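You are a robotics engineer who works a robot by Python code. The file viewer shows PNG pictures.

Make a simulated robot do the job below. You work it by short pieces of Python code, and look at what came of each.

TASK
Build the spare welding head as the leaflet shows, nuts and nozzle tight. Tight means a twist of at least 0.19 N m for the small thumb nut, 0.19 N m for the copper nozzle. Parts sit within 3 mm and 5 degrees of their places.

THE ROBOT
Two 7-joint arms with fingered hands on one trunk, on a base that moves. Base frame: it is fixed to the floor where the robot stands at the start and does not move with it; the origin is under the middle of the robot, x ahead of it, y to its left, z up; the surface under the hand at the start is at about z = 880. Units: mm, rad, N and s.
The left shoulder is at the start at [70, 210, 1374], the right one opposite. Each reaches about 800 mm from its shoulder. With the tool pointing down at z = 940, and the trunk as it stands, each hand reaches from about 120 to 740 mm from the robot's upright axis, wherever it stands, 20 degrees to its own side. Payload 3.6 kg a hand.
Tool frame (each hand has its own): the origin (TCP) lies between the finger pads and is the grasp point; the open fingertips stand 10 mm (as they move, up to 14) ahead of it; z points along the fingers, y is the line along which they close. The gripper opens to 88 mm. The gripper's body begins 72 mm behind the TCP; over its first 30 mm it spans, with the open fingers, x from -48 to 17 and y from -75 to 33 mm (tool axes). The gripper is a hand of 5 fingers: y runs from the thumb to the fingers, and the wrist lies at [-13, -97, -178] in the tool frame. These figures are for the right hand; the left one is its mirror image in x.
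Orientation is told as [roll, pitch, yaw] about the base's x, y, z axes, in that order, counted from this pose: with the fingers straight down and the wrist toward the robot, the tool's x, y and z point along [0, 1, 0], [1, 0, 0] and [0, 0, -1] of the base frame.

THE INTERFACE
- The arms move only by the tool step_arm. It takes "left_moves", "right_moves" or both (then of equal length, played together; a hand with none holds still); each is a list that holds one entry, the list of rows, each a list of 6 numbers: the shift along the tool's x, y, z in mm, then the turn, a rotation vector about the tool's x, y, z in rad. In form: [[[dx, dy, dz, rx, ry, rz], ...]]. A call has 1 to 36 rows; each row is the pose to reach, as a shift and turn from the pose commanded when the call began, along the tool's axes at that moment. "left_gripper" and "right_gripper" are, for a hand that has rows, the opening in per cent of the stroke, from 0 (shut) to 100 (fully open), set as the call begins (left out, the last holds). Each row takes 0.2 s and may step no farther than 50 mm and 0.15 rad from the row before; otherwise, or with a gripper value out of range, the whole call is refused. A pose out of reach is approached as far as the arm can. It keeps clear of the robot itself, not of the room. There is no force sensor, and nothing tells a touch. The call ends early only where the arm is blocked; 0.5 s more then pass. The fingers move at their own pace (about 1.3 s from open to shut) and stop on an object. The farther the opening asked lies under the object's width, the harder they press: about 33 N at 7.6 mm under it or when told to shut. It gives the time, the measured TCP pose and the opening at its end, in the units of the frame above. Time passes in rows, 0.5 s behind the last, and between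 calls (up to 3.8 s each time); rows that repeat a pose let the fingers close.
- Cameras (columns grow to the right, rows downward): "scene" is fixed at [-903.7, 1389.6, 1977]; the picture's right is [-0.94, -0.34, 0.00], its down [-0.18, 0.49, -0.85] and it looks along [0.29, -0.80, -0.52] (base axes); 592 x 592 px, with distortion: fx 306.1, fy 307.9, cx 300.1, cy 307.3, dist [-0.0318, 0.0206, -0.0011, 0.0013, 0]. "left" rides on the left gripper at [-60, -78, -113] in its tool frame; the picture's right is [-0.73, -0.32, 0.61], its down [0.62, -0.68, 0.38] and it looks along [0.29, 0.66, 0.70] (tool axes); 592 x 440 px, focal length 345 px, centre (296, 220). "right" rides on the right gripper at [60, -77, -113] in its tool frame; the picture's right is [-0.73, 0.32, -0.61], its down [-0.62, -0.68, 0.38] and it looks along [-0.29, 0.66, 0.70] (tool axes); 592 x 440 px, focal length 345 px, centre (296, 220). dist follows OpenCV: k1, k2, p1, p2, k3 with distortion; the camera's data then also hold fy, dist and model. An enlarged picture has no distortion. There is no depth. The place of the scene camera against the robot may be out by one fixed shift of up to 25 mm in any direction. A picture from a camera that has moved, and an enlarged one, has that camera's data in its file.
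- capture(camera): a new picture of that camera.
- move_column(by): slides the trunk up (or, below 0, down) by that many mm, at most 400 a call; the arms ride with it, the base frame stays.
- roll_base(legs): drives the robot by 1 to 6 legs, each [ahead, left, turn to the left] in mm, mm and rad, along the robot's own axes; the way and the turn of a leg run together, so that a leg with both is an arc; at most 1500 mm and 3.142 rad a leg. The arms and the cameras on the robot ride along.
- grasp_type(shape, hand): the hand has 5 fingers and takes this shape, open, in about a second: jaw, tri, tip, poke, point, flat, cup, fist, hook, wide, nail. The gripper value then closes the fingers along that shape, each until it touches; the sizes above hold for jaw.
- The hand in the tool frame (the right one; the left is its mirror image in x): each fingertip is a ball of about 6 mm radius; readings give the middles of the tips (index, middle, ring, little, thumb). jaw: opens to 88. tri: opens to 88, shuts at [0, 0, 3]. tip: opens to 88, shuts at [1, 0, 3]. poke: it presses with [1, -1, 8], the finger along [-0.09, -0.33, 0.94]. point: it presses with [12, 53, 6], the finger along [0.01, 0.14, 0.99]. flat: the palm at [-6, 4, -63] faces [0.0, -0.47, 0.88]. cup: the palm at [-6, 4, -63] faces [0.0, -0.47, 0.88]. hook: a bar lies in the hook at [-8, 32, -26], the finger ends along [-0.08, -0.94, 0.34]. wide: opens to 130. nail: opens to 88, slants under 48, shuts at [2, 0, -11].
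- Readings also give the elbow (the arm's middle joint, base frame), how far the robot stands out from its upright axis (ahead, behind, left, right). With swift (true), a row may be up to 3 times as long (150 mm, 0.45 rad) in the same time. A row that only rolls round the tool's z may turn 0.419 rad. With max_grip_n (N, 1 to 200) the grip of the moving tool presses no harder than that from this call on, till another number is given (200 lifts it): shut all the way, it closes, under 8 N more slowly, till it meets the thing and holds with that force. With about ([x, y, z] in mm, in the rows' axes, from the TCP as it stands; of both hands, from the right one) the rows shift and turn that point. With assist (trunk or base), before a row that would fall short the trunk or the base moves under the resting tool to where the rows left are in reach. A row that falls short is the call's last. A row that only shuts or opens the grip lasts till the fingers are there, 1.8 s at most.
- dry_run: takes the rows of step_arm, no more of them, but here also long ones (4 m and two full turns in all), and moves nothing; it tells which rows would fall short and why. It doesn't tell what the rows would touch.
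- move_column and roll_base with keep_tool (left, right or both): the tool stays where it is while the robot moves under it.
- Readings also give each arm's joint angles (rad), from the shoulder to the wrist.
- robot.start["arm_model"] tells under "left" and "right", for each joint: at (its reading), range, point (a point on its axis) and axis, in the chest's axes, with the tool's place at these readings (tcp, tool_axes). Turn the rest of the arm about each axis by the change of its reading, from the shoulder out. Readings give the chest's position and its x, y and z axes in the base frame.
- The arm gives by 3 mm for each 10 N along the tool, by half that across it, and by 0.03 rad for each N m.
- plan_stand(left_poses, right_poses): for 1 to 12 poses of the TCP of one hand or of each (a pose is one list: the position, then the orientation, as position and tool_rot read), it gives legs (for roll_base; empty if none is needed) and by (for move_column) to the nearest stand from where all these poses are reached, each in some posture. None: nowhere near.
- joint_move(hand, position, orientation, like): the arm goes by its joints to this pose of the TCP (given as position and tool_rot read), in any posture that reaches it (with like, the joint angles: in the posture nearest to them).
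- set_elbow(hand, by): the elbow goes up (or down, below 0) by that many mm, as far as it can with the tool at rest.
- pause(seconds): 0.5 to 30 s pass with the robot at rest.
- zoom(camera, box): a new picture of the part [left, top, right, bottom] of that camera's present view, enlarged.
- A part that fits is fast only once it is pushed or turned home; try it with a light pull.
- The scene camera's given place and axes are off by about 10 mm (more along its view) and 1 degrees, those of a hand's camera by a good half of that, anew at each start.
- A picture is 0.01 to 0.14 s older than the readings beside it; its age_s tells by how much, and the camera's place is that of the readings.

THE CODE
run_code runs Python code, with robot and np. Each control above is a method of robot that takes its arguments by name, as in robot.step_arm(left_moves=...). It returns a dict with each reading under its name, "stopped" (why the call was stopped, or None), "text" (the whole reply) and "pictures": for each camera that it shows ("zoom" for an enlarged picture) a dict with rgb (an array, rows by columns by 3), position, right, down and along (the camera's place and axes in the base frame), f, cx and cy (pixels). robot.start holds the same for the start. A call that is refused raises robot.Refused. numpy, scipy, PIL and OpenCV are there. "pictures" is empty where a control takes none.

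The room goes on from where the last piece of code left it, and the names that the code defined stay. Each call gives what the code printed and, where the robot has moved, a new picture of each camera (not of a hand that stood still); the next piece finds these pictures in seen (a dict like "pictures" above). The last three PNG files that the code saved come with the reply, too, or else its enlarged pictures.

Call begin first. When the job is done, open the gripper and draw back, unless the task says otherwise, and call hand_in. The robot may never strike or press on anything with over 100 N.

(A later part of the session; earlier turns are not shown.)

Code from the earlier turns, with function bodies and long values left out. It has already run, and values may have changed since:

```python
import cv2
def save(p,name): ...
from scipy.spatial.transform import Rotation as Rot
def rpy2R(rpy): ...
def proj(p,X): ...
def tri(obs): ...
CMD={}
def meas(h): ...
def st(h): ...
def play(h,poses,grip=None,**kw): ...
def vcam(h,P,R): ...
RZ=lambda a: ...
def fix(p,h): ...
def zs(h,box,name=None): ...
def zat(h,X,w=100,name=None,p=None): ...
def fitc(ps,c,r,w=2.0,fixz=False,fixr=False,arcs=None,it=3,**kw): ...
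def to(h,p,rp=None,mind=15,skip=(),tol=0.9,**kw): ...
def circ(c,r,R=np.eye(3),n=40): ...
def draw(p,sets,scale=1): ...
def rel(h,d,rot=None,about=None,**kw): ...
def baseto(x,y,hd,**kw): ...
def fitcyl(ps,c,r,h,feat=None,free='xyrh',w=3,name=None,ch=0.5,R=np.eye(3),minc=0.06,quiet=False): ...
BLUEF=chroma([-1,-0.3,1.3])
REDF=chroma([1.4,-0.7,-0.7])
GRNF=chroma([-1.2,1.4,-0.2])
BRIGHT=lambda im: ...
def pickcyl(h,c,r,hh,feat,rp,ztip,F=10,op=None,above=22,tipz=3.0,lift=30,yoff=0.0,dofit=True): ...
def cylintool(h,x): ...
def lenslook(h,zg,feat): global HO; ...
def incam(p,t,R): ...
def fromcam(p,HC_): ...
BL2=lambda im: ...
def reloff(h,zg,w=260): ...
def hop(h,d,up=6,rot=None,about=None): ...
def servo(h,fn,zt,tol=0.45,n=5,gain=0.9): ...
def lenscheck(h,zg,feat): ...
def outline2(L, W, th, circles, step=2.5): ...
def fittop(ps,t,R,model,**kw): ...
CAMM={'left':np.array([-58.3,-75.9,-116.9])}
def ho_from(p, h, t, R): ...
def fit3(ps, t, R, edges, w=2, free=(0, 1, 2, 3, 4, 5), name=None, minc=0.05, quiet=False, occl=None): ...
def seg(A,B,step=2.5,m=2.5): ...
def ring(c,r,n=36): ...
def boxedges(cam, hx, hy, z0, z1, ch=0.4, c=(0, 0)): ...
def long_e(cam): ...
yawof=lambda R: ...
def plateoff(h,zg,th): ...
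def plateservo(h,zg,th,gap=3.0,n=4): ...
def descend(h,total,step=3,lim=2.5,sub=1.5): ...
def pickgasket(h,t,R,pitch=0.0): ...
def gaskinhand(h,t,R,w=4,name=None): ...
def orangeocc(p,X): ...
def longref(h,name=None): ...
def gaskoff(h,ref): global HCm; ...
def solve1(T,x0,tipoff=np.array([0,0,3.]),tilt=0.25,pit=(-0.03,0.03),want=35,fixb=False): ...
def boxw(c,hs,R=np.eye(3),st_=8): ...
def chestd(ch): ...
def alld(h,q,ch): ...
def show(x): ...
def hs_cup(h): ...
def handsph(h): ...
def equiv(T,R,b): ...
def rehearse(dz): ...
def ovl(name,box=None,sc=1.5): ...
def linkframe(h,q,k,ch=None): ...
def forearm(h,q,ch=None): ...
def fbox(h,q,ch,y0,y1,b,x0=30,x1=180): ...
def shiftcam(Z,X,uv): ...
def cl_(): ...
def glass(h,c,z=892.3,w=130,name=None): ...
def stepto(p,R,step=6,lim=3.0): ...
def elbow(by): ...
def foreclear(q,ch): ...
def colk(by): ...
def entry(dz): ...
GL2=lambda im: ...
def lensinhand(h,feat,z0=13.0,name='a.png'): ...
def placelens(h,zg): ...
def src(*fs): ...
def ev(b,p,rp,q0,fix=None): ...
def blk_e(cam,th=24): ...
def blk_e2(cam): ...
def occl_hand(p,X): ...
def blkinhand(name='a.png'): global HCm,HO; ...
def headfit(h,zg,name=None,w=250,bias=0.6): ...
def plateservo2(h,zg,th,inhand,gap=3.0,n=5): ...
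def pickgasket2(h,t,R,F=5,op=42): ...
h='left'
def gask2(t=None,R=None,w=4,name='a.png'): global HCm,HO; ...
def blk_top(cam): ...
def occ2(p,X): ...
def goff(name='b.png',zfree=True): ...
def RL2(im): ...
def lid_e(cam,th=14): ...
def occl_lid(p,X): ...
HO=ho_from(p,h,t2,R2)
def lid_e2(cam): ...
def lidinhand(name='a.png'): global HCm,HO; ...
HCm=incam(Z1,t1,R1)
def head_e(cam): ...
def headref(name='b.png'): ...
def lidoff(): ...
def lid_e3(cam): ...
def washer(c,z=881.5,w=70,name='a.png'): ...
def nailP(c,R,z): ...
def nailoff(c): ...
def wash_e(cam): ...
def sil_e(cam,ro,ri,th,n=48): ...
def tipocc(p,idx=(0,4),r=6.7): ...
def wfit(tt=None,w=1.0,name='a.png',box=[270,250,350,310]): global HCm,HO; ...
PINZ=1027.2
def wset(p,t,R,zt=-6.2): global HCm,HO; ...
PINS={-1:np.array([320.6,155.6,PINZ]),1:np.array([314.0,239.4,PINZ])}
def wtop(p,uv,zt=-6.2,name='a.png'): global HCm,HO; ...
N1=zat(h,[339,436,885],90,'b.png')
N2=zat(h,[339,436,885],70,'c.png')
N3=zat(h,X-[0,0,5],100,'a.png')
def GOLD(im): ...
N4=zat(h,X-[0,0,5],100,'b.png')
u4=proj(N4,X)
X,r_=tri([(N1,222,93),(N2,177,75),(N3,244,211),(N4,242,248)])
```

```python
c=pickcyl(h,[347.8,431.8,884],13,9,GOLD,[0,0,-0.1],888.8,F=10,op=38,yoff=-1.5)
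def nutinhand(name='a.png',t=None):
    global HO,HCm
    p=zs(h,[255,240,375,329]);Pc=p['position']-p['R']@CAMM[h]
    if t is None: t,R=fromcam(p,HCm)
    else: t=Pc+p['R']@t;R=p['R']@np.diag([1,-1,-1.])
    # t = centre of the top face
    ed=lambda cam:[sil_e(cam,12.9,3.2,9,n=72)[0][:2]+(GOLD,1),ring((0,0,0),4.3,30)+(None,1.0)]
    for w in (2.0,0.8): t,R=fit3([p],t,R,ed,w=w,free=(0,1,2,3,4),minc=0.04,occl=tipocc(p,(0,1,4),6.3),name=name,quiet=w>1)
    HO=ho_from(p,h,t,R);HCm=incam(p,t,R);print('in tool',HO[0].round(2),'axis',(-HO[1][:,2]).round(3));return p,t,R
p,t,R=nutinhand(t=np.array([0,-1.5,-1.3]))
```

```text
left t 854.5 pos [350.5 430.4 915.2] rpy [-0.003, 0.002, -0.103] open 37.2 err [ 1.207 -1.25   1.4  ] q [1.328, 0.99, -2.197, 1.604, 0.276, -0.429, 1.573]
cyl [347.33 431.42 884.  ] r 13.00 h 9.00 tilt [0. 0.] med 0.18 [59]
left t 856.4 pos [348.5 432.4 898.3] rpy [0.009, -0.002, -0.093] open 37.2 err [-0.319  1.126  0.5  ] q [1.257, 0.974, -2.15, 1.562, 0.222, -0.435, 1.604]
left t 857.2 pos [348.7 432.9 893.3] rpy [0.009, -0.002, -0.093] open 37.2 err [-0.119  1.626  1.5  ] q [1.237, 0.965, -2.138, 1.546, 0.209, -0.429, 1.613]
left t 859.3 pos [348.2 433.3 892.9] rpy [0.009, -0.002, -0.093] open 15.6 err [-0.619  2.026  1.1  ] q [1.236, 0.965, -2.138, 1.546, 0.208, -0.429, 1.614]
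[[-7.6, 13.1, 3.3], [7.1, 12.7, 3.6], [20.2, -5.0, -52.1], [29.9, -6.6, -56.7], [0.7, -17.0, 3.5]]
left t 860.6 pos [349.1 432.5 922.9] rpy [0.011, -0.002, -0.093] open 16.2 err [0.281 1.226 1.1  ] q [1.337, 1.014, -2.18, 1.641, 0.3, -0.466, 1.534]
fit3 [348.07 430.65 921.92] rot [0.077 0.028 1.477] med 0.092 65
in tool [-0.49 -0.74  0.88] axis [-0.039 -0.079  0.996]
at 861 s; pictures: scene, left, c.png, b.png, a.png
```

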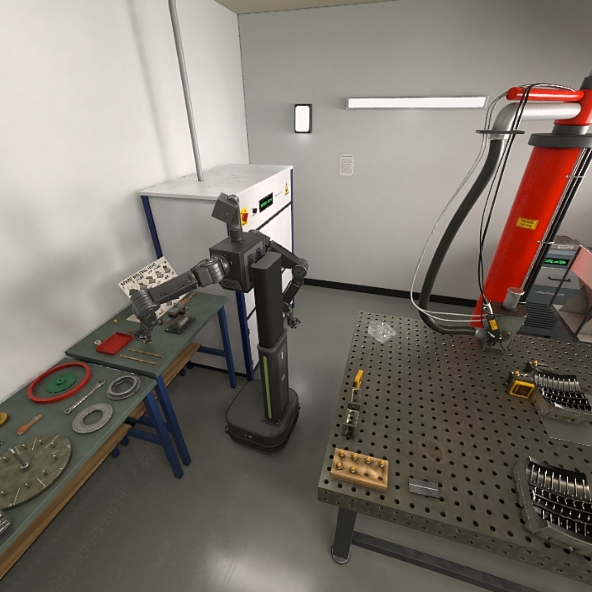

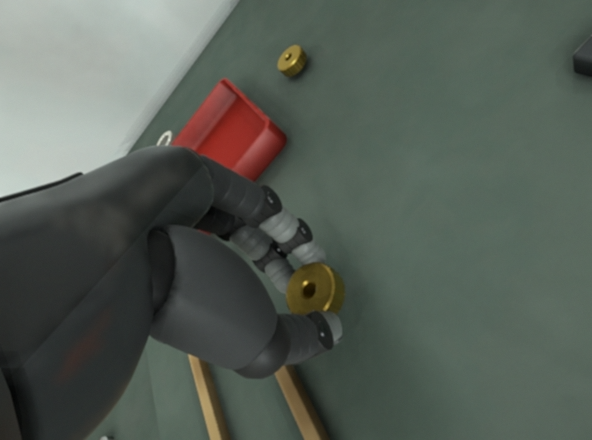

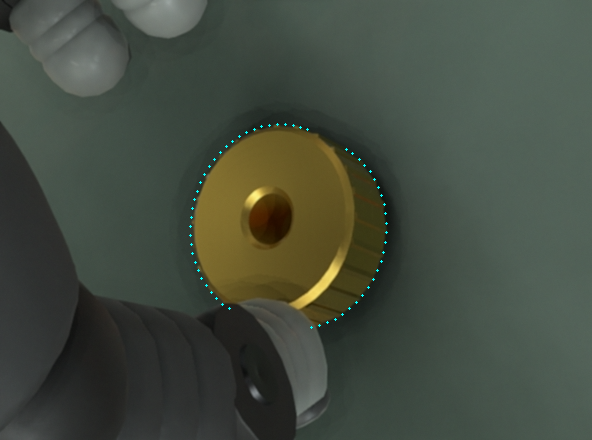

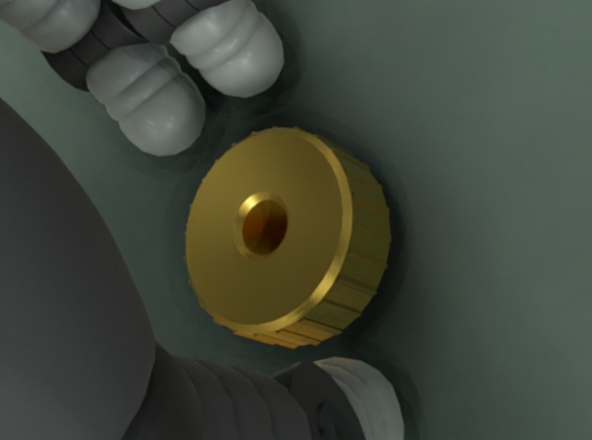

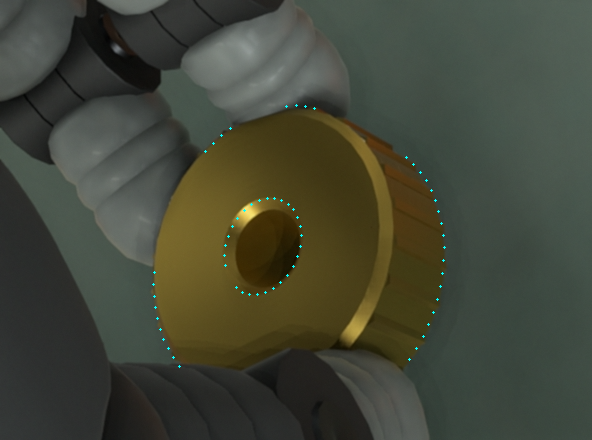

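```python
def nut_e(cam,ro=12.9,th=9,rt=12.05,rh=4.3):
    a=np.linspace(0,2*np.pi,72,endpoint=False);N=np.c_[np.cos(a),np.sin(a),0*a];T3=np.c_[-N[:,1],N[:,0],0*a]
    f=(N@cam-ro)/np.linalg.norm(cam[:2])
    far=f<-0.2;near=f>0.2
    return [(N[far]*(ro-0.1)+[0,0,-0.8],T3[far],GOLD,1),(N[near]*(ro+0.1)+[0,0,-th+0.3],T3[near],GOLD,0.7),(N[f>0.3]*rt,T3[f>0.3],None,1),ring((0,0,0),rh,30)+(None,0.6)]
for pp,zz in ((N3,892.6),(N4,892.6)):
    print(fitc([pp],np.r_[X[:2],zz],4.3,w=0.5,fixz=True),fitc([pp],np.r_[X[:2],zz],12.0,w=0.5,fixz=True))
    for ed in (lambda cam:[sil_e(cam,12.9,3.2,9,n=72)[0][:2]+(GOLD,1),ring((0,0,0),4.3,30)+(None,1.0)],nut_e):
        t_,R_=fit3([pp],np.r_[X[:2],zz],np.eye(3),ed,w=1.0,free=(0,1,3,4),minc=0.04,quiet=True);fit3([pp],t_,R_,ed,w=0.5,free=(0,1,2,3,4),minc=0.04,name='b.png')
p=zs(h,[255,240,375,329]);t,R=fromcam(p,HCm)
t_,R_=fit3([p],t,np.eye(3),nut_e,w=1.0,free=(0,1,3,4),minc=0.04,occl=tipocc(p,(0,1,4),6.3));t_,R_=fit3([p],t_,R_,nut_e,w=0.5,free=(0,1,2,3,4),minc=0.04,name='a.png',occl=tipocc(p,(0,1,4),6.3));print(ho_from(p,h,t_,R_)[0])
```

```text
(array([348.292, 431.781, 892.6  ,   3.396]), 0.002, [71]) (array([348.181, 431.68 , 892.6  ,  12.486]), 0.051, [71])
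fit3 [349.41 432.44 891.46] rot [-0.049  0.085 -0.002] med 0.071 93
fit3 [349.12 432.26 891.95] rot [-0.016  0.024 -0.001] med 0.045 112
(array([348.056, 431.931, 892.6  ,   4.021]), 0.083, [63]) (array([347.818, 431.873, 892.6  ,  11.862]), 0.006, [56])
fit3 [348.8  431.52 890.9 ] rot [0.04  0.069 0.002] med 0.088 93
fit3 [348.19 431.76 891.98] rot [0.01  0.024 0.   ] med 0.04 110
fit3 [348.08 430.68 921.92] rot [0.014 0.019 0.   ] med 0.042 82
fit3 [347.86 430.56 922.24] rot [0.011 0.02  0.   ] med 0.045 86
[-0.594 -0.935  0.559]
at 861 s; pictures: b.png, a.png
```

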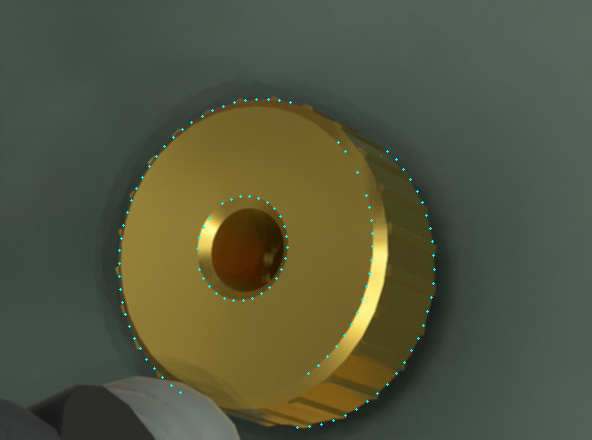

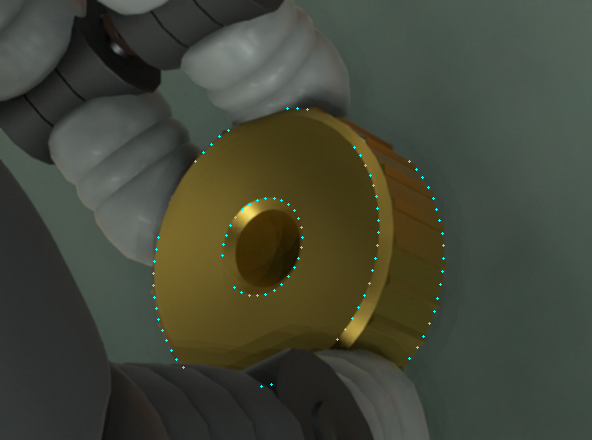

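```python
NB=Rot.from_rotvec([0,0,0]).as_matrix()
def nutinhand(name='a.png',t=None):
    global HO,HCm
    p=zs(h,[255,240,375,329]);Pc=p['position']-p['R']@CAMM[h]
    t=fromcam(p,HCm)[0] if t is None else Pc+p['R']@t
    oc=tipocc(p,(0,1,4),6.3)
    t,R=fit3([p],t,np.eye(3),nut_e,w=1.5,free=(0,1),minc=0.04,occl=oc,quiet=True)
    t,R=fit3([p],t,R,nut_e,w=0.8,free=(0,1,2,3,4),minc=0.04,occl=oc,quiet=True)
    t,R=fit3([p],t,R,nut_e,w=0.5,free=(0,1,2,3,4),minc=0.04,occl=oc,name=name)
    d=t-p['position'];t=t-d/np.linalg.norm(d)*0.6
    HO=ho_from(p,h,t,R);HCm=incam(p,t,R);print('in tool',HO[0].round(2));return p,t,R
p,t,R=nutinhand()
to(h,[345,400,1075],[0,0,0.1],step=25,tol=None)
baseto(-180,-70,0)
RN=rpy2R([0,0,0.3])
Pt=PINS[-1]+[0,0,13+13]-RN@HO[0]
to(h,[Pt[0],Pt[1],1075],RN,step=20,tol=None)
to(h,Pt,RN,mind=None,step=10,tol=None)
p,t,R=nutinhand()
z=zs(h,[290,250,410,339]);save(draw(z,[(circ(PINS[-1],2.1,n=20),(255,0,255)),(circ(np.r_[t[:2],PINZ],2.1,n=20),(255,255,0))]),'b.png')
```

```text
fit3 [347.88 430.57 922.21] rot [0.012 0.022 0.   ] med 0.044 85
in tool [-0.81 -1.22  0.12]
left t 862.5 pos [ 343.5  400.  1075.3] rpy [0.008, -0.005, 0.102] open 15.0 err [-1.5  0.   0.3] q [1.616, 1.166, -2.053, 2.047, 0.674, -0.93, 1.375]
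base [-180.4, -65.5, 0.004] [-178.9, -66.4, 1378.9]
left t 866.1 pos [ 320.7  157.7 1076.4] rpy [0.005, -0.003, 0.3] open 15.8 err [-0.823  0.963  1.4  ] q [1.543, 0.944, -1.965, 2.068, 0.656, -1.23, 1.707]
left t 867.2 pos [ 322.4  157.3 1053.1] rpy [0.005, -0.003, 0.298] open 15.7 err [ 0.877  0.563 -0.222] q [1.499, 0.92, -1.993, 2.028, 0.602, -1.197, 1.745]
fit3 [ 320.24  156.8  1052.84] rot [-0.008  0.042 -0.   ] med 0.045 83
in tool [ 0.22 -1.43  0.03]
at 867 s; pictures: scene, right, left, a.png, b.png
```

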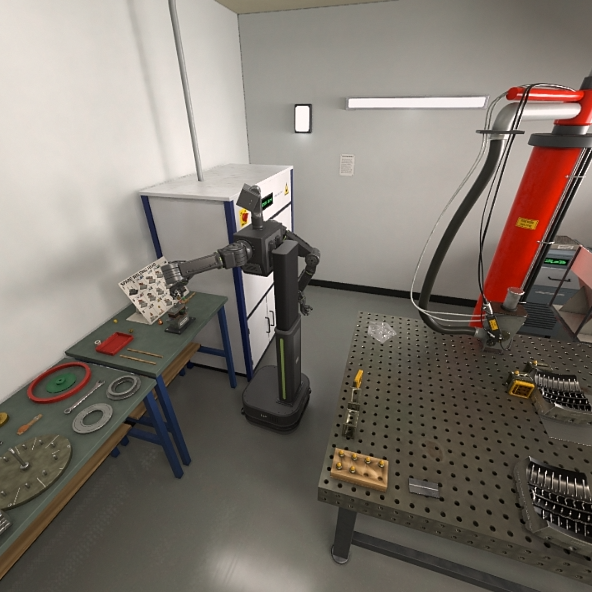

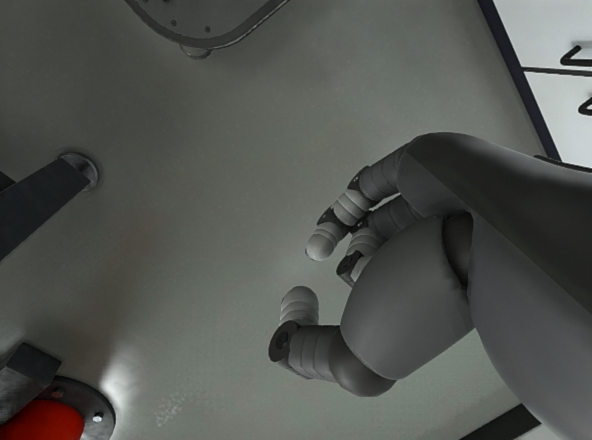

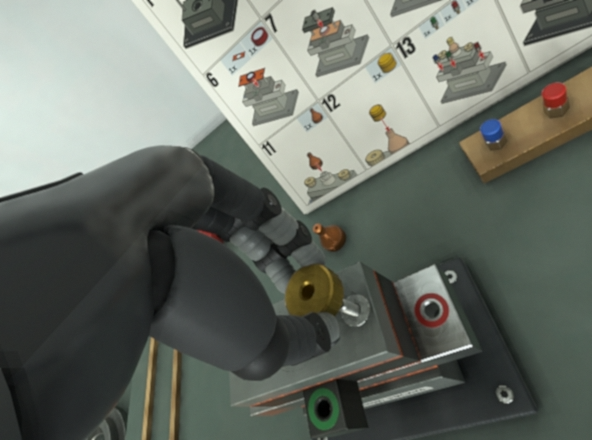

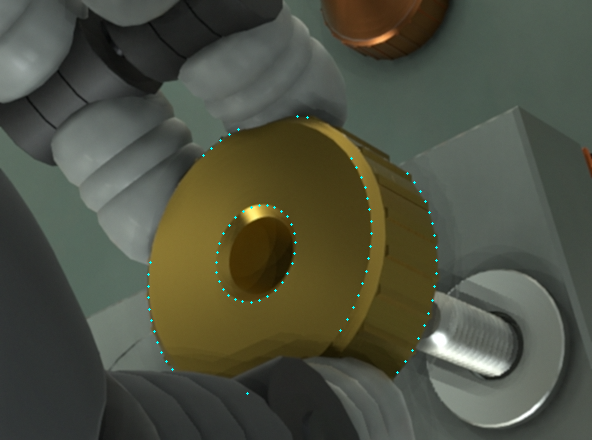

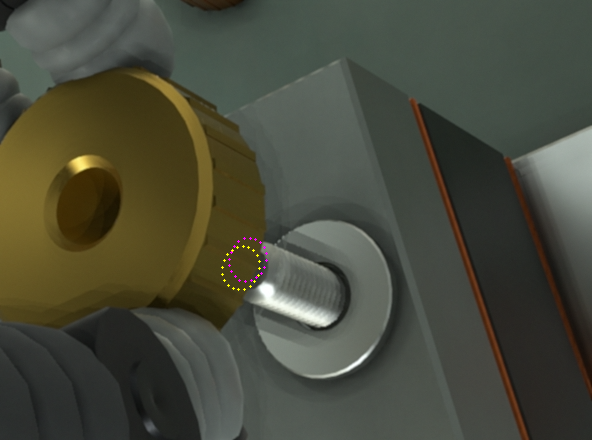

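```python
ZW=1015.1
def nutoff(s,name='b.png'):
    p,t,R=nutinhand()
    z=zs(h,[290,250,410,339]);t,R=fromcam(z,HCm)
    def occ(p,X):
        im=p['rgb'].astype(float);m=cv2.dilate((GOLD(im)>0.3).astype(np.uint8),np.ones((15,15),np.uint8));uv=proj(p,X)
        o=m[np.clip(uv[:,1].astype(int),0,m.shape[0]-1),np.clip(uv[:,0].astype(int),0,m.shape[1]-1)]>0
        v=X-np.r_[PINS[s][:2],ZW];u=p['position']-PINS[s];u[2]=0;u/=np.linalg.norm(u)
        return o|tipocc(p,(0,1,4),7.5)(p,X)|((v@u)<-6.0)
    tw,_=fit3([z],np.r_[PINS[s][:2],ZW],np.eye(3),lambda c:[ring((0,0,0),8.0,72)+(None,1)],w=2.5,free=(0,1),minc=0.04,occl=occ,name=name)
    tb=t-np.array([0,0,13.])
    d=tb-np.r_[tw[:2],PINZ];print('nut off',d.round(2));return d
d=nutoff(-1)
hop(h,[-d[0],-d[1],5-d[2]],up=1)
d=nutoff(-1)
```

```text
fit3 [ 320.28  156.85 1052.76] rot [-0.008  0.041 -0.   ] med 0.048 83
in tool [ 0.25 -1.38  0.1 ]
fit3 [ 319.07  154.64 1015.1 ] rot [0. 0. 0.] med 0.062 64
nut off [ 0.99  1.9  13.02]
fit3 [ 319.56  154.79 1044.48] rot [-0.016  0.025 -0.   ] med 0.048 80
in tool [ 0.48 -1.64 -0.01]
fit3 [ 319.68  154.5  1015.1 ] rot [0. 0. 0.] med 0.018 34
nut off [-0.33 -0.03  4.74]
at 869 s; pictures: scene, left, a.png, b.png
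```

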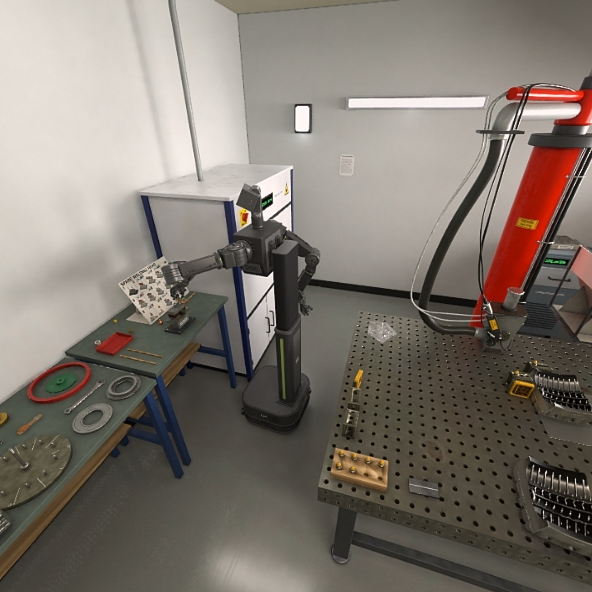

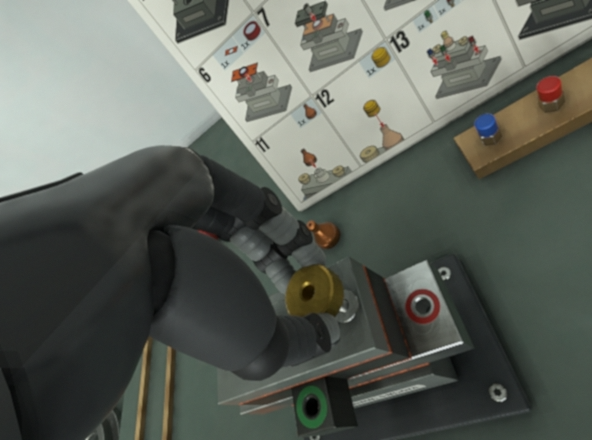

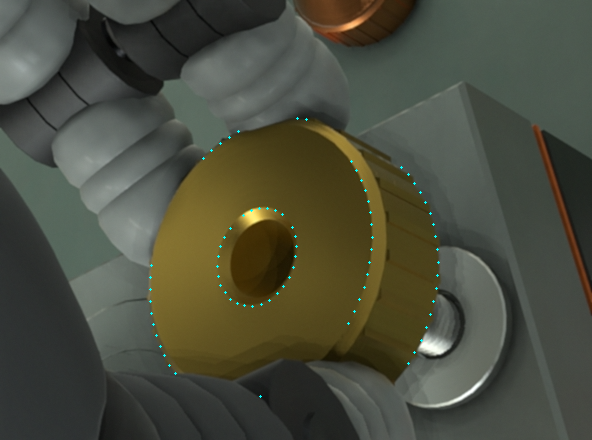

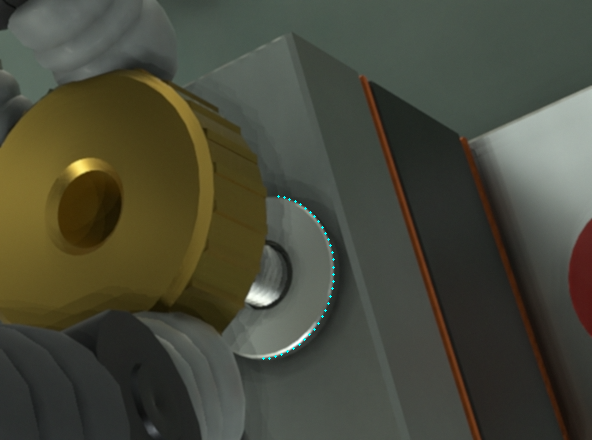

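```python
descend(h,4,step=4,sub=1.5)
for i in range(5):
    ok=descend(h,1.5,step=1.5,sub=0.75)
    p,t,R=nutinhand()
    print('   nut top z',t[2].round(1),'err',(meas(h)[0][2]-CMD[h][0][2]).round(1))
    if meas(h)[0][2]-CMD[h][0][2]>2.2 or HO[0][2]<-1: break
```

```text
z 1041.7 err [-0.8 -0.3  0.4] drot [ 0.006 -0.001 -0.002] open 14.9
 z 1041.1 err [-0.5  0.1  1.3] drot [ 0.006 -0.001 -0.002] open 14.9
fit3 [ 317.81  153.75 1040.63] rot [-0.02   0.003 -0.   ] med 0.05 85
in tool [-0.13 -2.19 -0.07]
   nut top z 1041.1 err 1.3
 z 1038.3 err [-0.6 -0.7  0. ] drot [ 0.006 -0.001 -0.002] open 14.9
fit3 [ 318.78  152.92 1038.83] rot [-0.019  0.003 -0.   ] med 0.045 87
in tool [-0.13 -1.91 -0.27]
   nut top z 1039.3 err 0.0
 z 1037.9 err [-0.3 -0.6  1.1] drot [ 0.006 -0.003 -0.002] open 15.0
fit3 [ 318.99  152.99 1038.67] rot [-0.014 -0.    -0.   ] med 0.047 84
in tool [-0.14 -2.23 -0.46]
   nut top z 1039.1 err 1.1
 z 1038.6 err [ 0.3 -0.3  3.3] drot [ 0.004 -0.004 -0.002] open 15.0
fit3 [ 318.22  153.17 1038.56] rot [ 0.003 -0.02  -0.   ] med 0.042 89
in tool [ 0.22 -2.36 -0.97]
   nut top z 1039.0 err 3.3
at 873 s; pictures: scene, left, a.png
```

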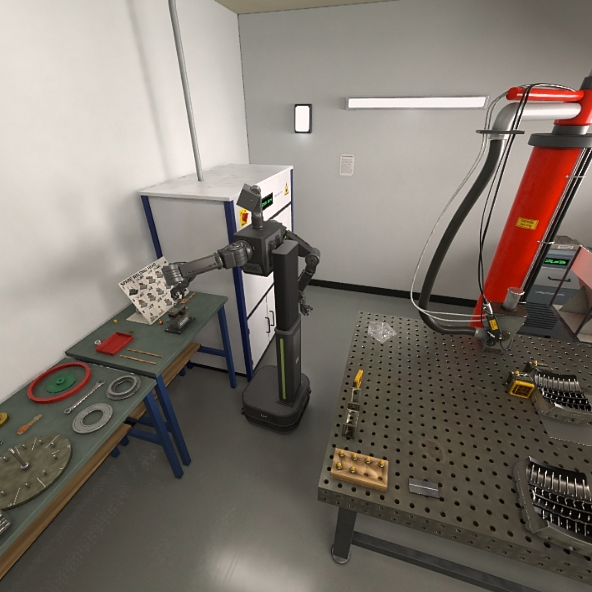

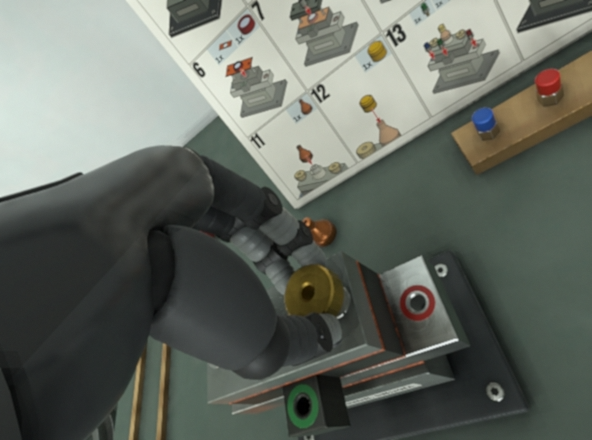

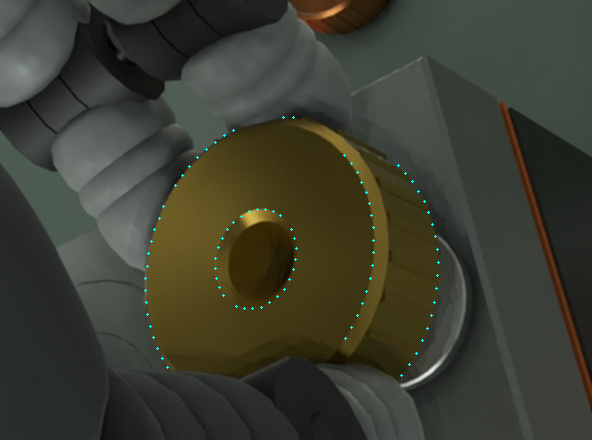

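```python
def twist(a,dz=0,astep=0.1,ax=None,**kw):
    p0,R0=CMD[h];ax=p0+R0@HO[0] if ax is None else ax
    n=max(1,int(np.ceil(abs(a)/astep)));ps=[]
    for k in range(1,n+1):
        D=RZ(a*k/n);ps.append((ax+D@(p0-ax)+[0,0,dz*k/n],D@R0))
    return play(h,ps,**kw)
rel(h,[0,0,1],step=1)
for i in range(3):
    twist(-0.38,dz=-0.1);st(h)
    p,t,R=nutinhand();print('   nut top',t.round(1))
```

```text
left t 874.6 pos [ 320.1  154.7 1038.3] rpy [0.001, 0.0, -0.082] open 15.0 err [-0.449  0.761  2.101] q [1.553, 0.991, -2.087, 2.009, 0.585, -0.857, 1.422]
fit3 [ 318.77  152.36 1038.77] rot [ 0.029 -0.026 -0.   ] med 0.04 90
in tool [-0.71 -2.34 -0.58]
   nut top [ 318.5  152.2 1039.2]
left t 876.0 pos [ 320.4  152.3 1038.3] rpy [0.004, -0.001, -0.462] open 15.9 err [-0.172 -0.715  2.201] q [1.623, 1.026, -2.162, 1.937, 0.798, -0.545, 0.918]
fit3 [ 317.83  153.03 1037.44] rot [ 0.076 -0.034 -0.002] med 0.051 87
in tool [-0.89 -2.18 -0.99]
   nut top [ 317.5  153.  1037.9]
left t 877.4 pos [ 320.1  152.  1038.1] rpy [0.006, 0.002, -0.842] open 16.5 err [-0.24  -0.155  2.101] q [1.62, 1.025, -2.149, 1.815, 1.494, -0.401, -0.063]
fit3 [ 318.35  152.28 1038.29] rot [ 0.073 -0.054 -0.002] med 0.043 88
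in tool [-0.55 -1.44 -1.15]
   nut top [ 318.   152.3 1038.8]
at 877 s; pictures: scene, left, a.png
```

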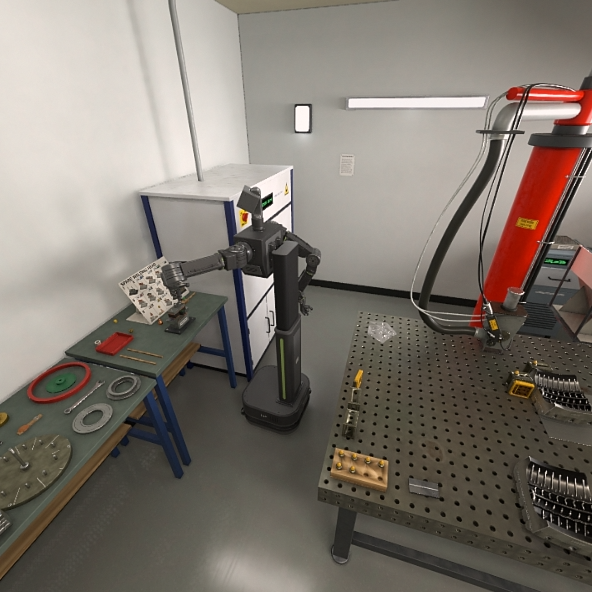

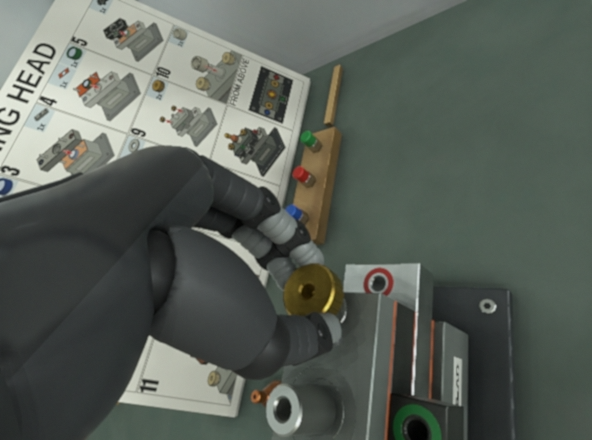

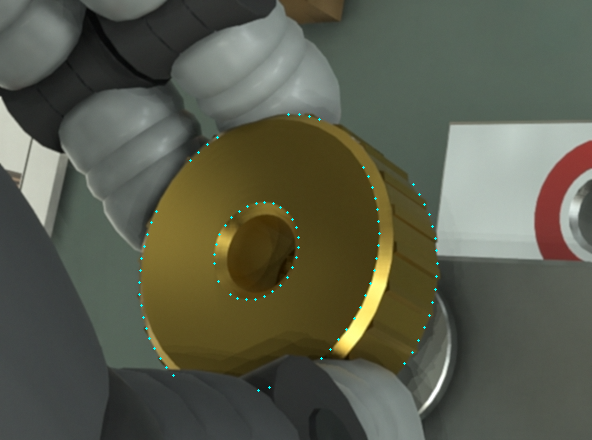

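```python
rel(h,[0,0,3],step=1);st(h)
p,t,R=nutinhand();print('   nut top',t.round(1))
rel(h,[0,0,3],step=1);st(h)
p,t,R=nutinhand();print('   nut top',t.round(1))
```

```text
left t 878.6 pos [ 319.4  152.6 1039.1] rpy [0.005, 0.002, -0.842] open 16.5 err [-0.94   0.445  0.101] q [1.623, 1.026, -2.145, 1.815, 1.499, -0.407, -0.066]
fit3 [ 320.28  153.51 1038.88] rot [ 0.016 -0.007 -0.   ] med 0.046 80
in tool [ 0.09 -1.4  -0.4 ]
   nut top [ 319.9  153.6 1039.3]
left t 879.8 pos [ 319.8  151.4 1042.3] rpy [0.005, 0.002, -0.842] open 16.5 err [-0.54  -0.755  0.301] q [1.628, 1.031, -2.143, 1.824, 1.496, -0.414, -0.061]
fit3 [ 317.64  152.09 1041.81] rot [ 0.018 -0.007 -0.   ] med 0.045 80
in tool [ 0.04 -1.41 -0.42]
   nut top [ 317.3  152.2 1042.3]
at 880 s; pictures: scene, left, a.png
```

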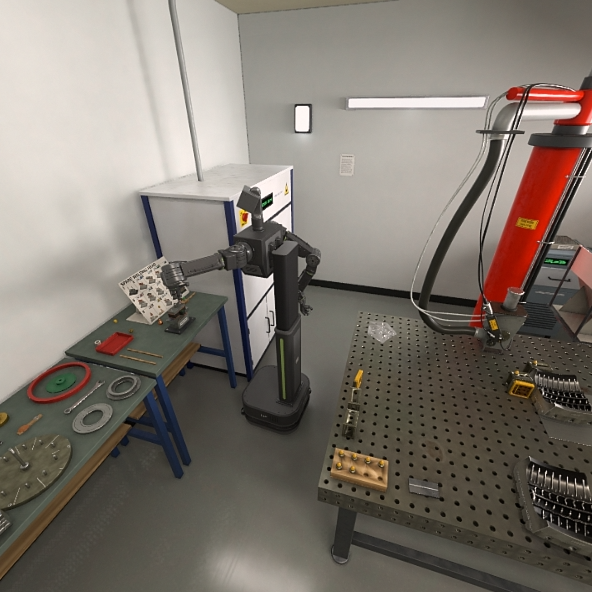

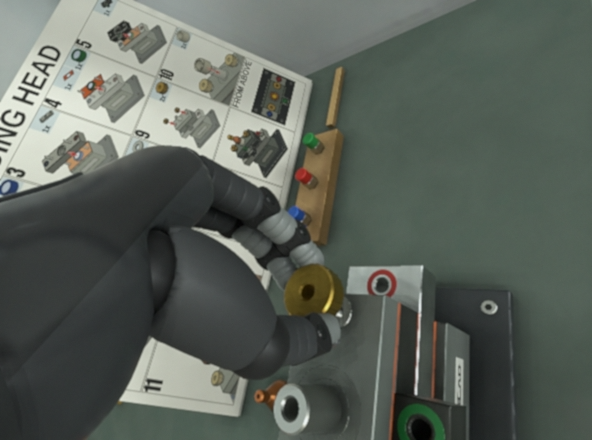

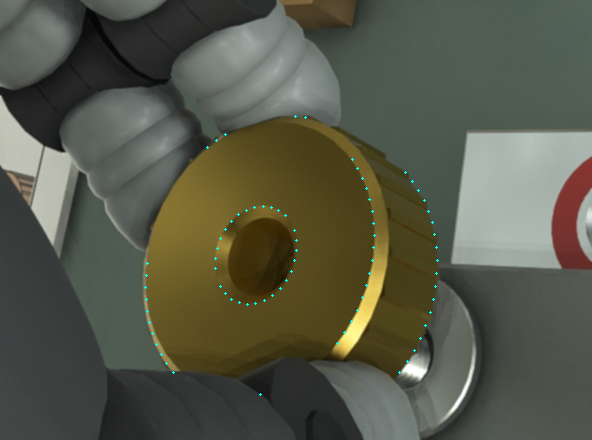

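```python
def goldocc(p,X):
    im=p['rgb'].astype(float);m=cv2.dilate(((GOLD(im)>0.35)&(im[...,1]>0.55*im[...,0])&(im[...,0]>im[...,1])).astype(np.uint8),np.ones((9,9),np.uint8));uv=proj(p,X)
    return m[np.clip(uv[:,1].astype(int),0,m.shape[0]-1),np.clip(uv[:,0].astype(int),0,m.shape[1]-1)]>0
def handocc(p,X):
    f=fix(vcam('left',p['tcp'],p['R']),'left');uv=proj(f,X)
    poly=np.array([[0,0],[200,140],[285,190],[328,245],[325,270],[300,310],[342,312],[345,345],[300,368],[262,382],[215,370],[150,330],[150,440],[0,440]],np.float32)
    return np.array([cv2.pointPolygonTest(poly,(float(a),float(b)),False)>=0 for a,b in uv])
def top_e(cam,wash=(1,-1)):
    E=[ring((0,-67,-44.5),9.65,36)+(REDF,0.7),ring((0,67,-44.5),9.65,36)+(BLUEF,0.7),ring((-36,0,-18.5),9.65,36)+(GRNF,0.7)]
    P,T=ring((0,0,23.5),8.85,48);k=(P[:,:2]@cam[:2])<0;E.append((P[k],T[k],None,0.7))
    E.append(ring((0,0,23.9),4.4,24)+(None,0.5))
    for s in wash:
        P,T=ring((0,42*s,1.5),8.0,72);u=cam[:2]-[0,42*s];u=u/np.linalg.norm(u);k=((P[:,:2]-[0,42*s])@u)>-5.5;E.append((P[k],T[k],None,1.5))
    return E
def pinref(s,name='b.png',wash=(1,-1)):
    z=zs(h,[250,225,540,440]);oc=lambda p,X:goldocc(p,X)|handocc(p,X)
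    ed=lambda c:top_e(c,wash)
    t,R=fit3([z],[317,197.3,1013.5],RZ(0.082),ed,w=3,free=(0,1),minc=0.05,occl=oc,quiet=True)
    t,R=fit3([z],t,R,ed,w=1.2,free=(0,1,2,5),minc=0.05,occl=oc,name=name)
    c=t+R@[0,42*s,1.5]
    z2=zs(h,[290,250,410,339])
    def edw(cam):
        P,T=ring((0,0,0),8.0,72);u=cam[:2]/np.linalg.norm(cam[:2]);k=(P[:,:2]@u)>-5.5;return [(P[k],T[k],None,1)]
    try: c2,_=fit3([z2],c,np.eye(3),edw,w=1.0,free=(0,1),minc=0.04,occl=oc,quiet=True,name='c.png')
    except Exception as e: c2=c
    print('pin by head',c.round(2),'by washer',c2.round(2));return z2,(c+c2)/2
def nutoff(s,**kw):
    nutinhand();z,c=pinref(s,**kw);t,R=fromcam(z,HCm)
    d=t-[0,0,12.6]-(c+[0,0,12.1]);print('nut off',d.round(2),'axis',R[:,2].round(3));return d
d=nutoff(-1)
```

```text
fit3 [ 317.61  152.09 1041.84] rot [ 0.018 -0.007 -0.   ] med 0.043 79
in tool [ 0.03 -1.43 -0.46]
fit3 [ 315.97  197.35 1012.23] rot [0.    0.    0.071] med 0.143 91
pin by head [ 318.98  155.46 1013.73] by washer [ 319.12  155.47 1013.73]
nut off [-1.81 -3.31  3.87] axis [-0.007 -0.018  1.   ]
at 880 s; pictures: a.png, b.png, c.png
```

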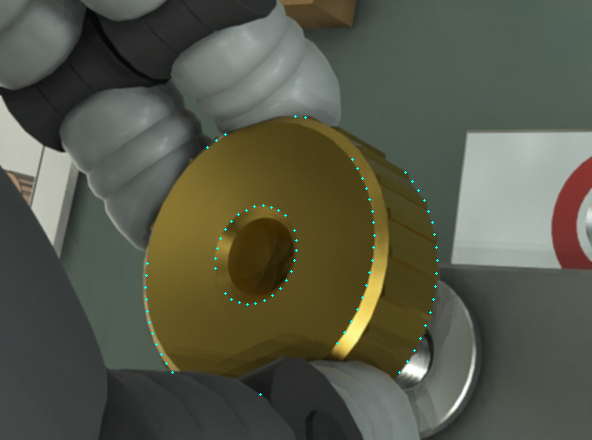

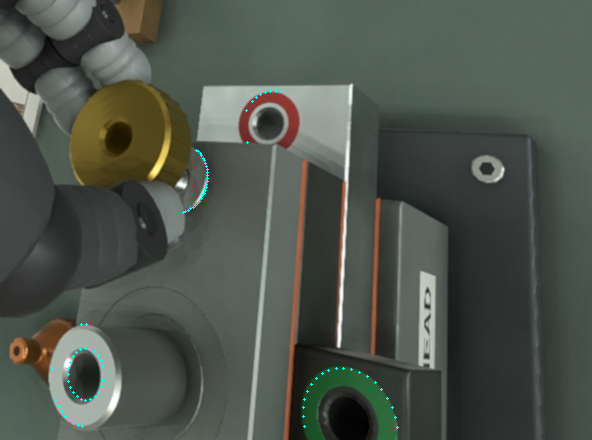

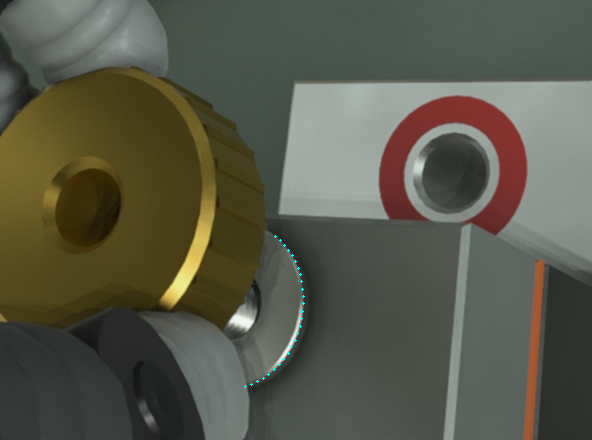

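```python
rel(h,[1.8,3.3,3],step=2)
twist(1.14,astep=0.15)
d=nutoff(-1)
for i in range(5):
    hop(h,[-0.85*d[0],-0.85*d[1],1.2-d[2]],up=3)
    d=nutoff(-1)
    if np.linalg.norm(d[:2])<0.45: break
st(h)
```

```text
fit3 [ 321.17  156.4  1045.92] rot [0.009 0.03  0.   ] med 0.047 82
in tool [-0.2  -1.7  -0.32]
fit3 [ 316.13  196.51 1014.18] rot [0.    0.    0.062] med 0.066 83
pin by head [ 318.71  154.59 1015.68] by washer [ 318.8   154.72 1015.68]
nut off [2.19 1.44 6.  ] axis [ 0.03  -0.009  0.999]
fit3 [ 319.84  154.47 1041.04] rot [0.021 0.024 0.   ] med 0.048 77
in tool [-0.45 -1.7  -0.15]
fit3 [ 317.68  195.65 1014.23] rot [0.    0.    0.063] med 0.064 75
pin by head [ 320.32  153.73 1015.73] by washer [ 320.46  153.86 1015.73]
nut off [-0.77  0.36  1.08] axis [ 0.024 -0.021  0.999]
fit3 [ 321.19  153.17 1040.55] rot [0.017 0.03  0.   ] med 0.047 83
in tool [-0.15 -1.66 -0.16]
fit3 [ 318.08  195.08 1014.07] rot [0.    0.    0.061] med 0.064 68
pin by head [ 320.63  153.16 1015.57] by washer [ 320.75  153.3  1015.57]
nut off [ 0.29 -0.37  0.75] axis [ 0.03  -0.017  0.999]
fit3 [ 320.68  154.13 1042.18] rot [0.019 0.029 0.   ] med 0.046 81
in tool [-0.04 -1.42 -0.18]
fit3 [ 317.23  195.38 1015.07] rot [0.   0.   0.06] med 0.064 72
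pin by head [ 319.74  153.45 1016.57] by washer [ 319.85  153.61 1016.57]
nut off [0.67 0.3  1.37] axis [ 0.029 -0.019  0.999]
fit3 [ 319.6   153.65 1040.56] rot [0.017 0.029 0.   ] med 0.045 81
in tool [-0.17 -1.66 -0.17]
fit3 [ 317.27  194.98 1013.87] rot [0.    0.    0.064] med 0.102 72
pin by head [ 319.97  153.07 1015.37] by washer [ 319.99  153.21 1015.37]
nut off [-0.6   0.2   0.97] axis [ 0.03  -0.017  0.999]
fit3 [ 320.48  154.12 1042.22] rot [0.018 0.026 0.   ] med 0.048 78
in tool [-0.24 -1.49 -0.12]
fit3 [ 317.2   195.93 1015.14] rot [0.    0.    0.061] med 0.114 70
pin by head [ 319.75  154.01 1016.64] by washer [ 319.84  154.19 1016.64]
nut off [ 0.47 -0.28  1.35] axis [ 0.026 -0.018  1.   ]
left t 890.6 pos [ 320.8  155.3 1040.6] rpy [-0.002, -0.001, 0.3] open 14.5 err [-0.261  0.003 -0.236] q [1.377, 0.942, -1.85, 2.026, 0.578, -1.232, 1.684]
at 891 s; pictures: scene, left, a.png, b.png, c.png
```

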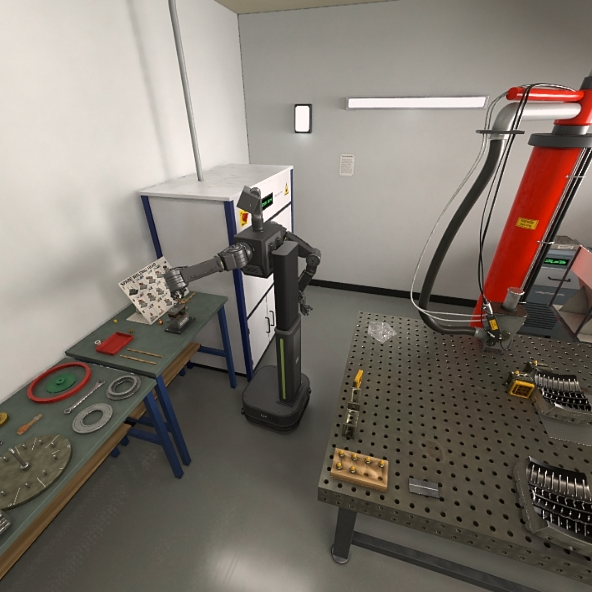

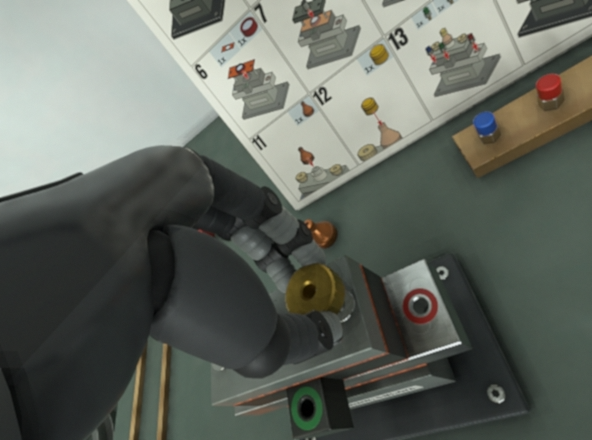

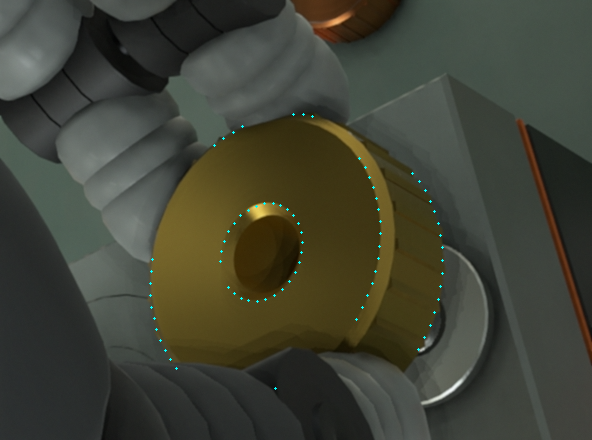

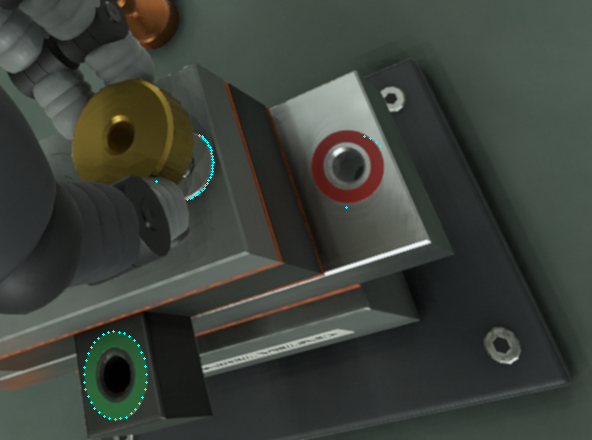

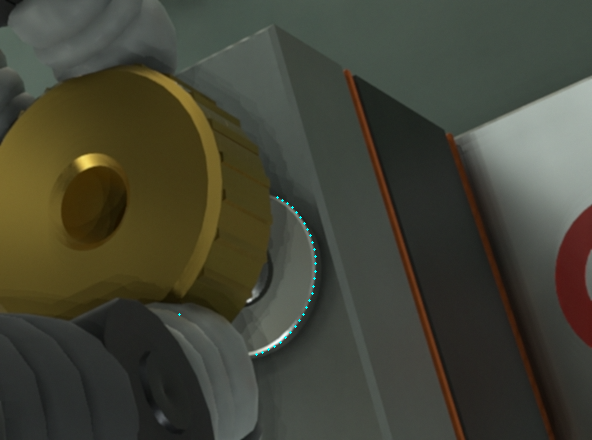

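```python
def goldocc(p,X):
    t,R=fromcam(p,HCm);o=np.zeros(len(X),bool)
    d=X-p['position'];L=np.linalg.norm(d,axis=1);d=d/L[:,None]
    for zz in (0,-3,-6,-9):
        s=(t[2]+zz-p['position'][2])/d[:,2];o|=(np.linalg.norm((p['position']+d*s[:,None]-t)[:,:2],axis=1)<14.0)&(s<L)
    return o
def top_e(cam,wash=(1,-1)):
    E=[ring((0,-67,-44.5),9.65,36)+(REDF,0.7),ring((0,67,-44.5),9.65,36)+(BLUEF,0.7),ring((-36,0,-18.5),9.65,36)+(GRNF,0.7)]
    P,T=ring((0,0,23.5),8.85,48);k=(P[:,:2]@cam[:2])<0;E.append((P[k],T[k],None,0.7))
    E.append(ring((0,0,23.9),4.4,24)+(None,0.5))
    E.append(seg((23.6,-52,-0.4),(23.6,52,-0.4))+(None,0.7))
    E.append(seg((-24,-52,-17),(-24,52,-17),4)+(lambda im:np.zeros(im.shape[:2]),0.0))
    for s in wash:
        P,T=ring((0,42*s,1.5),8.0,72);u=cam[:2]-[0,42*s];u=u/np.linalg.norm(u);k=((P[:,:2]-[0,42*s])@u)>-5.5;E.append((P[k],T[k],None,1.5))
    return E
def pinref(s,name='b.png',wash=(1,-1)):
    z=zs(h,[250,225,540,440]);oc=lambda p,X:goldocc(p,X)|handocc(p,X)
    ed=lambda c:top_e(c,wash)
    t,R=fit3([z],[317,197.0,1013.5],RZ(0.082),ed,w=3,free=(0,1),minc=0.05,occl=oc,quiet=True)
    t,R=fit3([z],t,R,ed,w=1.5,free=(0,1,2),minc=0.05,occl=oc,name=name)
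    c=t+R@[0,42*s,1.5]
    z2=zs(h,[290,250,410,339])
    def edw(cam):
        P,T=ring((0,0,0),8.0,72);u=cam[:2]/np.linalg.norm(cam[:2]);k=(P[:,:2]@u)>-5.5;return [(P[k],T[k],None,1)]
    try: c2,_=fit3([z2],c,np.eye(3),edw,w=1.0,free=(0,1),minc=0.04,occl=oc,quiet=True,name='c.png')
    except Exception as e: c2=c
    print('pin by head',c.round(2),'by washer',c2.round(2));return z2,c2
d=nutoff(-1)
```

```text
fit3 [ 320.47  154.11 1042.24] rot [0.017 0.024 0.   ] med 0.045 77
in tool [-0.25 -1.5  -0.14]
fit3 [ 317.5   197.35 1013.59] rot [0.    0.    0.082] med 0.136 99
pin by head [ 320.94  155.49 1015.09] by washer [ 320.38  154.93 1015.09]
nut off [-0.12 -1.13  2.92] axis [ 0.024 -0.017  1.   ]
at 891 s; pictures: a.png, b.png, c.png
```

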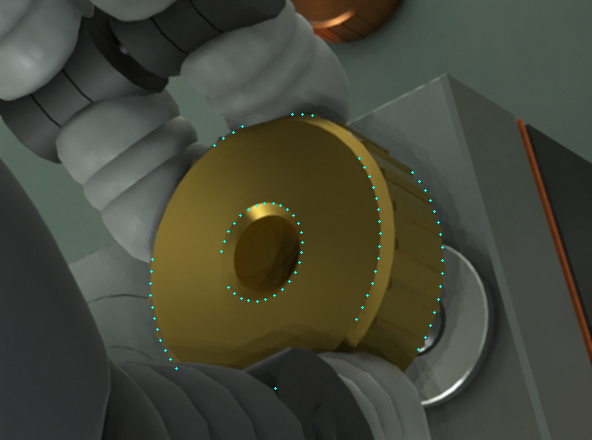

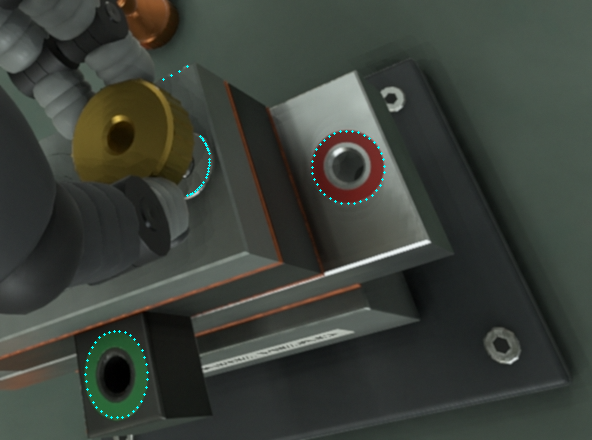

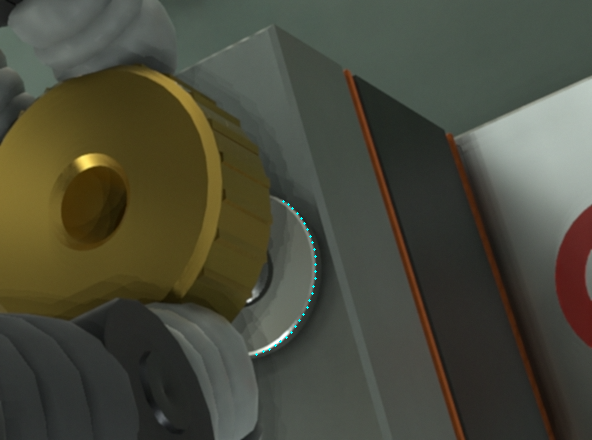

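```python
_pr=pinref
def pinref2(s,**kw):
    z=zs(h,[250,225,540,440]);oc=lambda p,X:goldocc(p,X)|handocc(p,X)
    t,R=fit3([z],[317,197.3,1013.5],RZ(0.082),top_e,w=3,free=(0,1),minc=0.05,occl=oc,quiet=True)
    t,R=fit3([z],t,R,top_e,w=1.5,free=(0,1,2),minc=0.05,occl=oc,name='b.png')
    c=t+R@[0,42*s,1.5];z2=zs(h,[290,250,410,339])
    def edw(cam):
        P,T=ring((0,0,0),8.0,72);u=cam[:2]/np.linalg.norm(cam[:2]);k=(P[:,:2]@u)>-5.5;return [(P[k],T[k],None,1)]
    try: c2,_=fit3([z2],c,np.eye(3),edw,w=1.2,free=(0,1),minc=0.04,occl=oc,quiet=True,name='c.png')
    except Exception as e: c2=c
    if np.linalg.norm(c2-c)>1.3: c2=c
    print('pin by head',c.round(2),'by washer',c2.round(2));return z2,(c+c2)/2
pinref=pinref2
d=nutoff(-1)
for i in range(4):
    hop(h,[-0.7*d[0],-0.7*d[1],1.2-d[2]],up=3)
    d=nutoff(-1)
    if np.linalg.norm(d[:2])<0.5: break
st(h)
if np.linalg.norm(d[:2])<0.8:
    descend(h,d[2]+2.5,step=6,sub=0.8);d=nutoff(-1)
```

```text
fit3 [ 320.5   154.15 1042.17] rot [0.018 0.024 0.   ] med 0.045 80
in tool [-0.22 -1.45 -0.07]
fit3 [ 317.49  197.32 1013.59] rot [0.    0.    0.082] med 0.119 99
pin by head [ 320.93  155.46 1015.09] by washer [ 320.39  154.93 1015.09]
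nut off [-0.37 -1.35  2.85] axis [ 0.024 -0.018  1.   ]
fit3 [ 320.55  154.87 1040.28] rot [0.018 0.025 0.   ] med 0.049 78
in tool [-0.28 -1.53 -0.18]
fit3 [ 317.93  197.49 1012.71] rot [0.    0.    0.082] med 0.104 101
pin by head [ 321.37  155.63 1014.21] by washer [ 320.83  155.04 1014.21]
nut off [-0.76 -0.77  1.83] axis [ 0.025 -0.018  1.   ]
fit3 [ 320.97  155.75 1040.81] rot [0.015 0.028 0.   ] med 0.045 82
in tool [-0.21 -1.48 -0.31]
fit3 [ 317.72  197.28 1014.12] rot [0.    0.    0.082] med 0.128 105
pin by head [ 321.16  155.42 1015.62] by washer [ 320.57  154.89 1015.62]
nut off [-0.11  0.29  0.95] axis [ 0.028 -0.015  1.   ]
left t 893.4 pos [ 322.   156.7 1039.3] rpy [-0.002, -0.001, 0.3] open 14.5 err [ 0.144 -0.083  0.743] q [1.37, 0.944, -1.848, 2.021, 0.571, -1.227, 1.682]
 z 1036.3 err [ 0.1 -1.1  1.2] drot [-0.002 -0.002 -0.   ] open 14.5
fit3 [ 320.33  156.17 1035.68] rot [0.008 0.025 0.   ] med 0.054 79
in tool [-0.31 -1.45 -0.48]
fit3 [ 316.93  197.47 1012.75] rot [0.    0.    0.082] med 0.119 93
pin by head [ 320.37  155.61 1014.25] by washer [ 319.64  155.   1014.25]
nut off [ 0.11  0.56 -2.81] axis [ 0.025 -0.008  1.   ]
at 895 s; pictures: scene, left, a.png, b.png, c.png
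```

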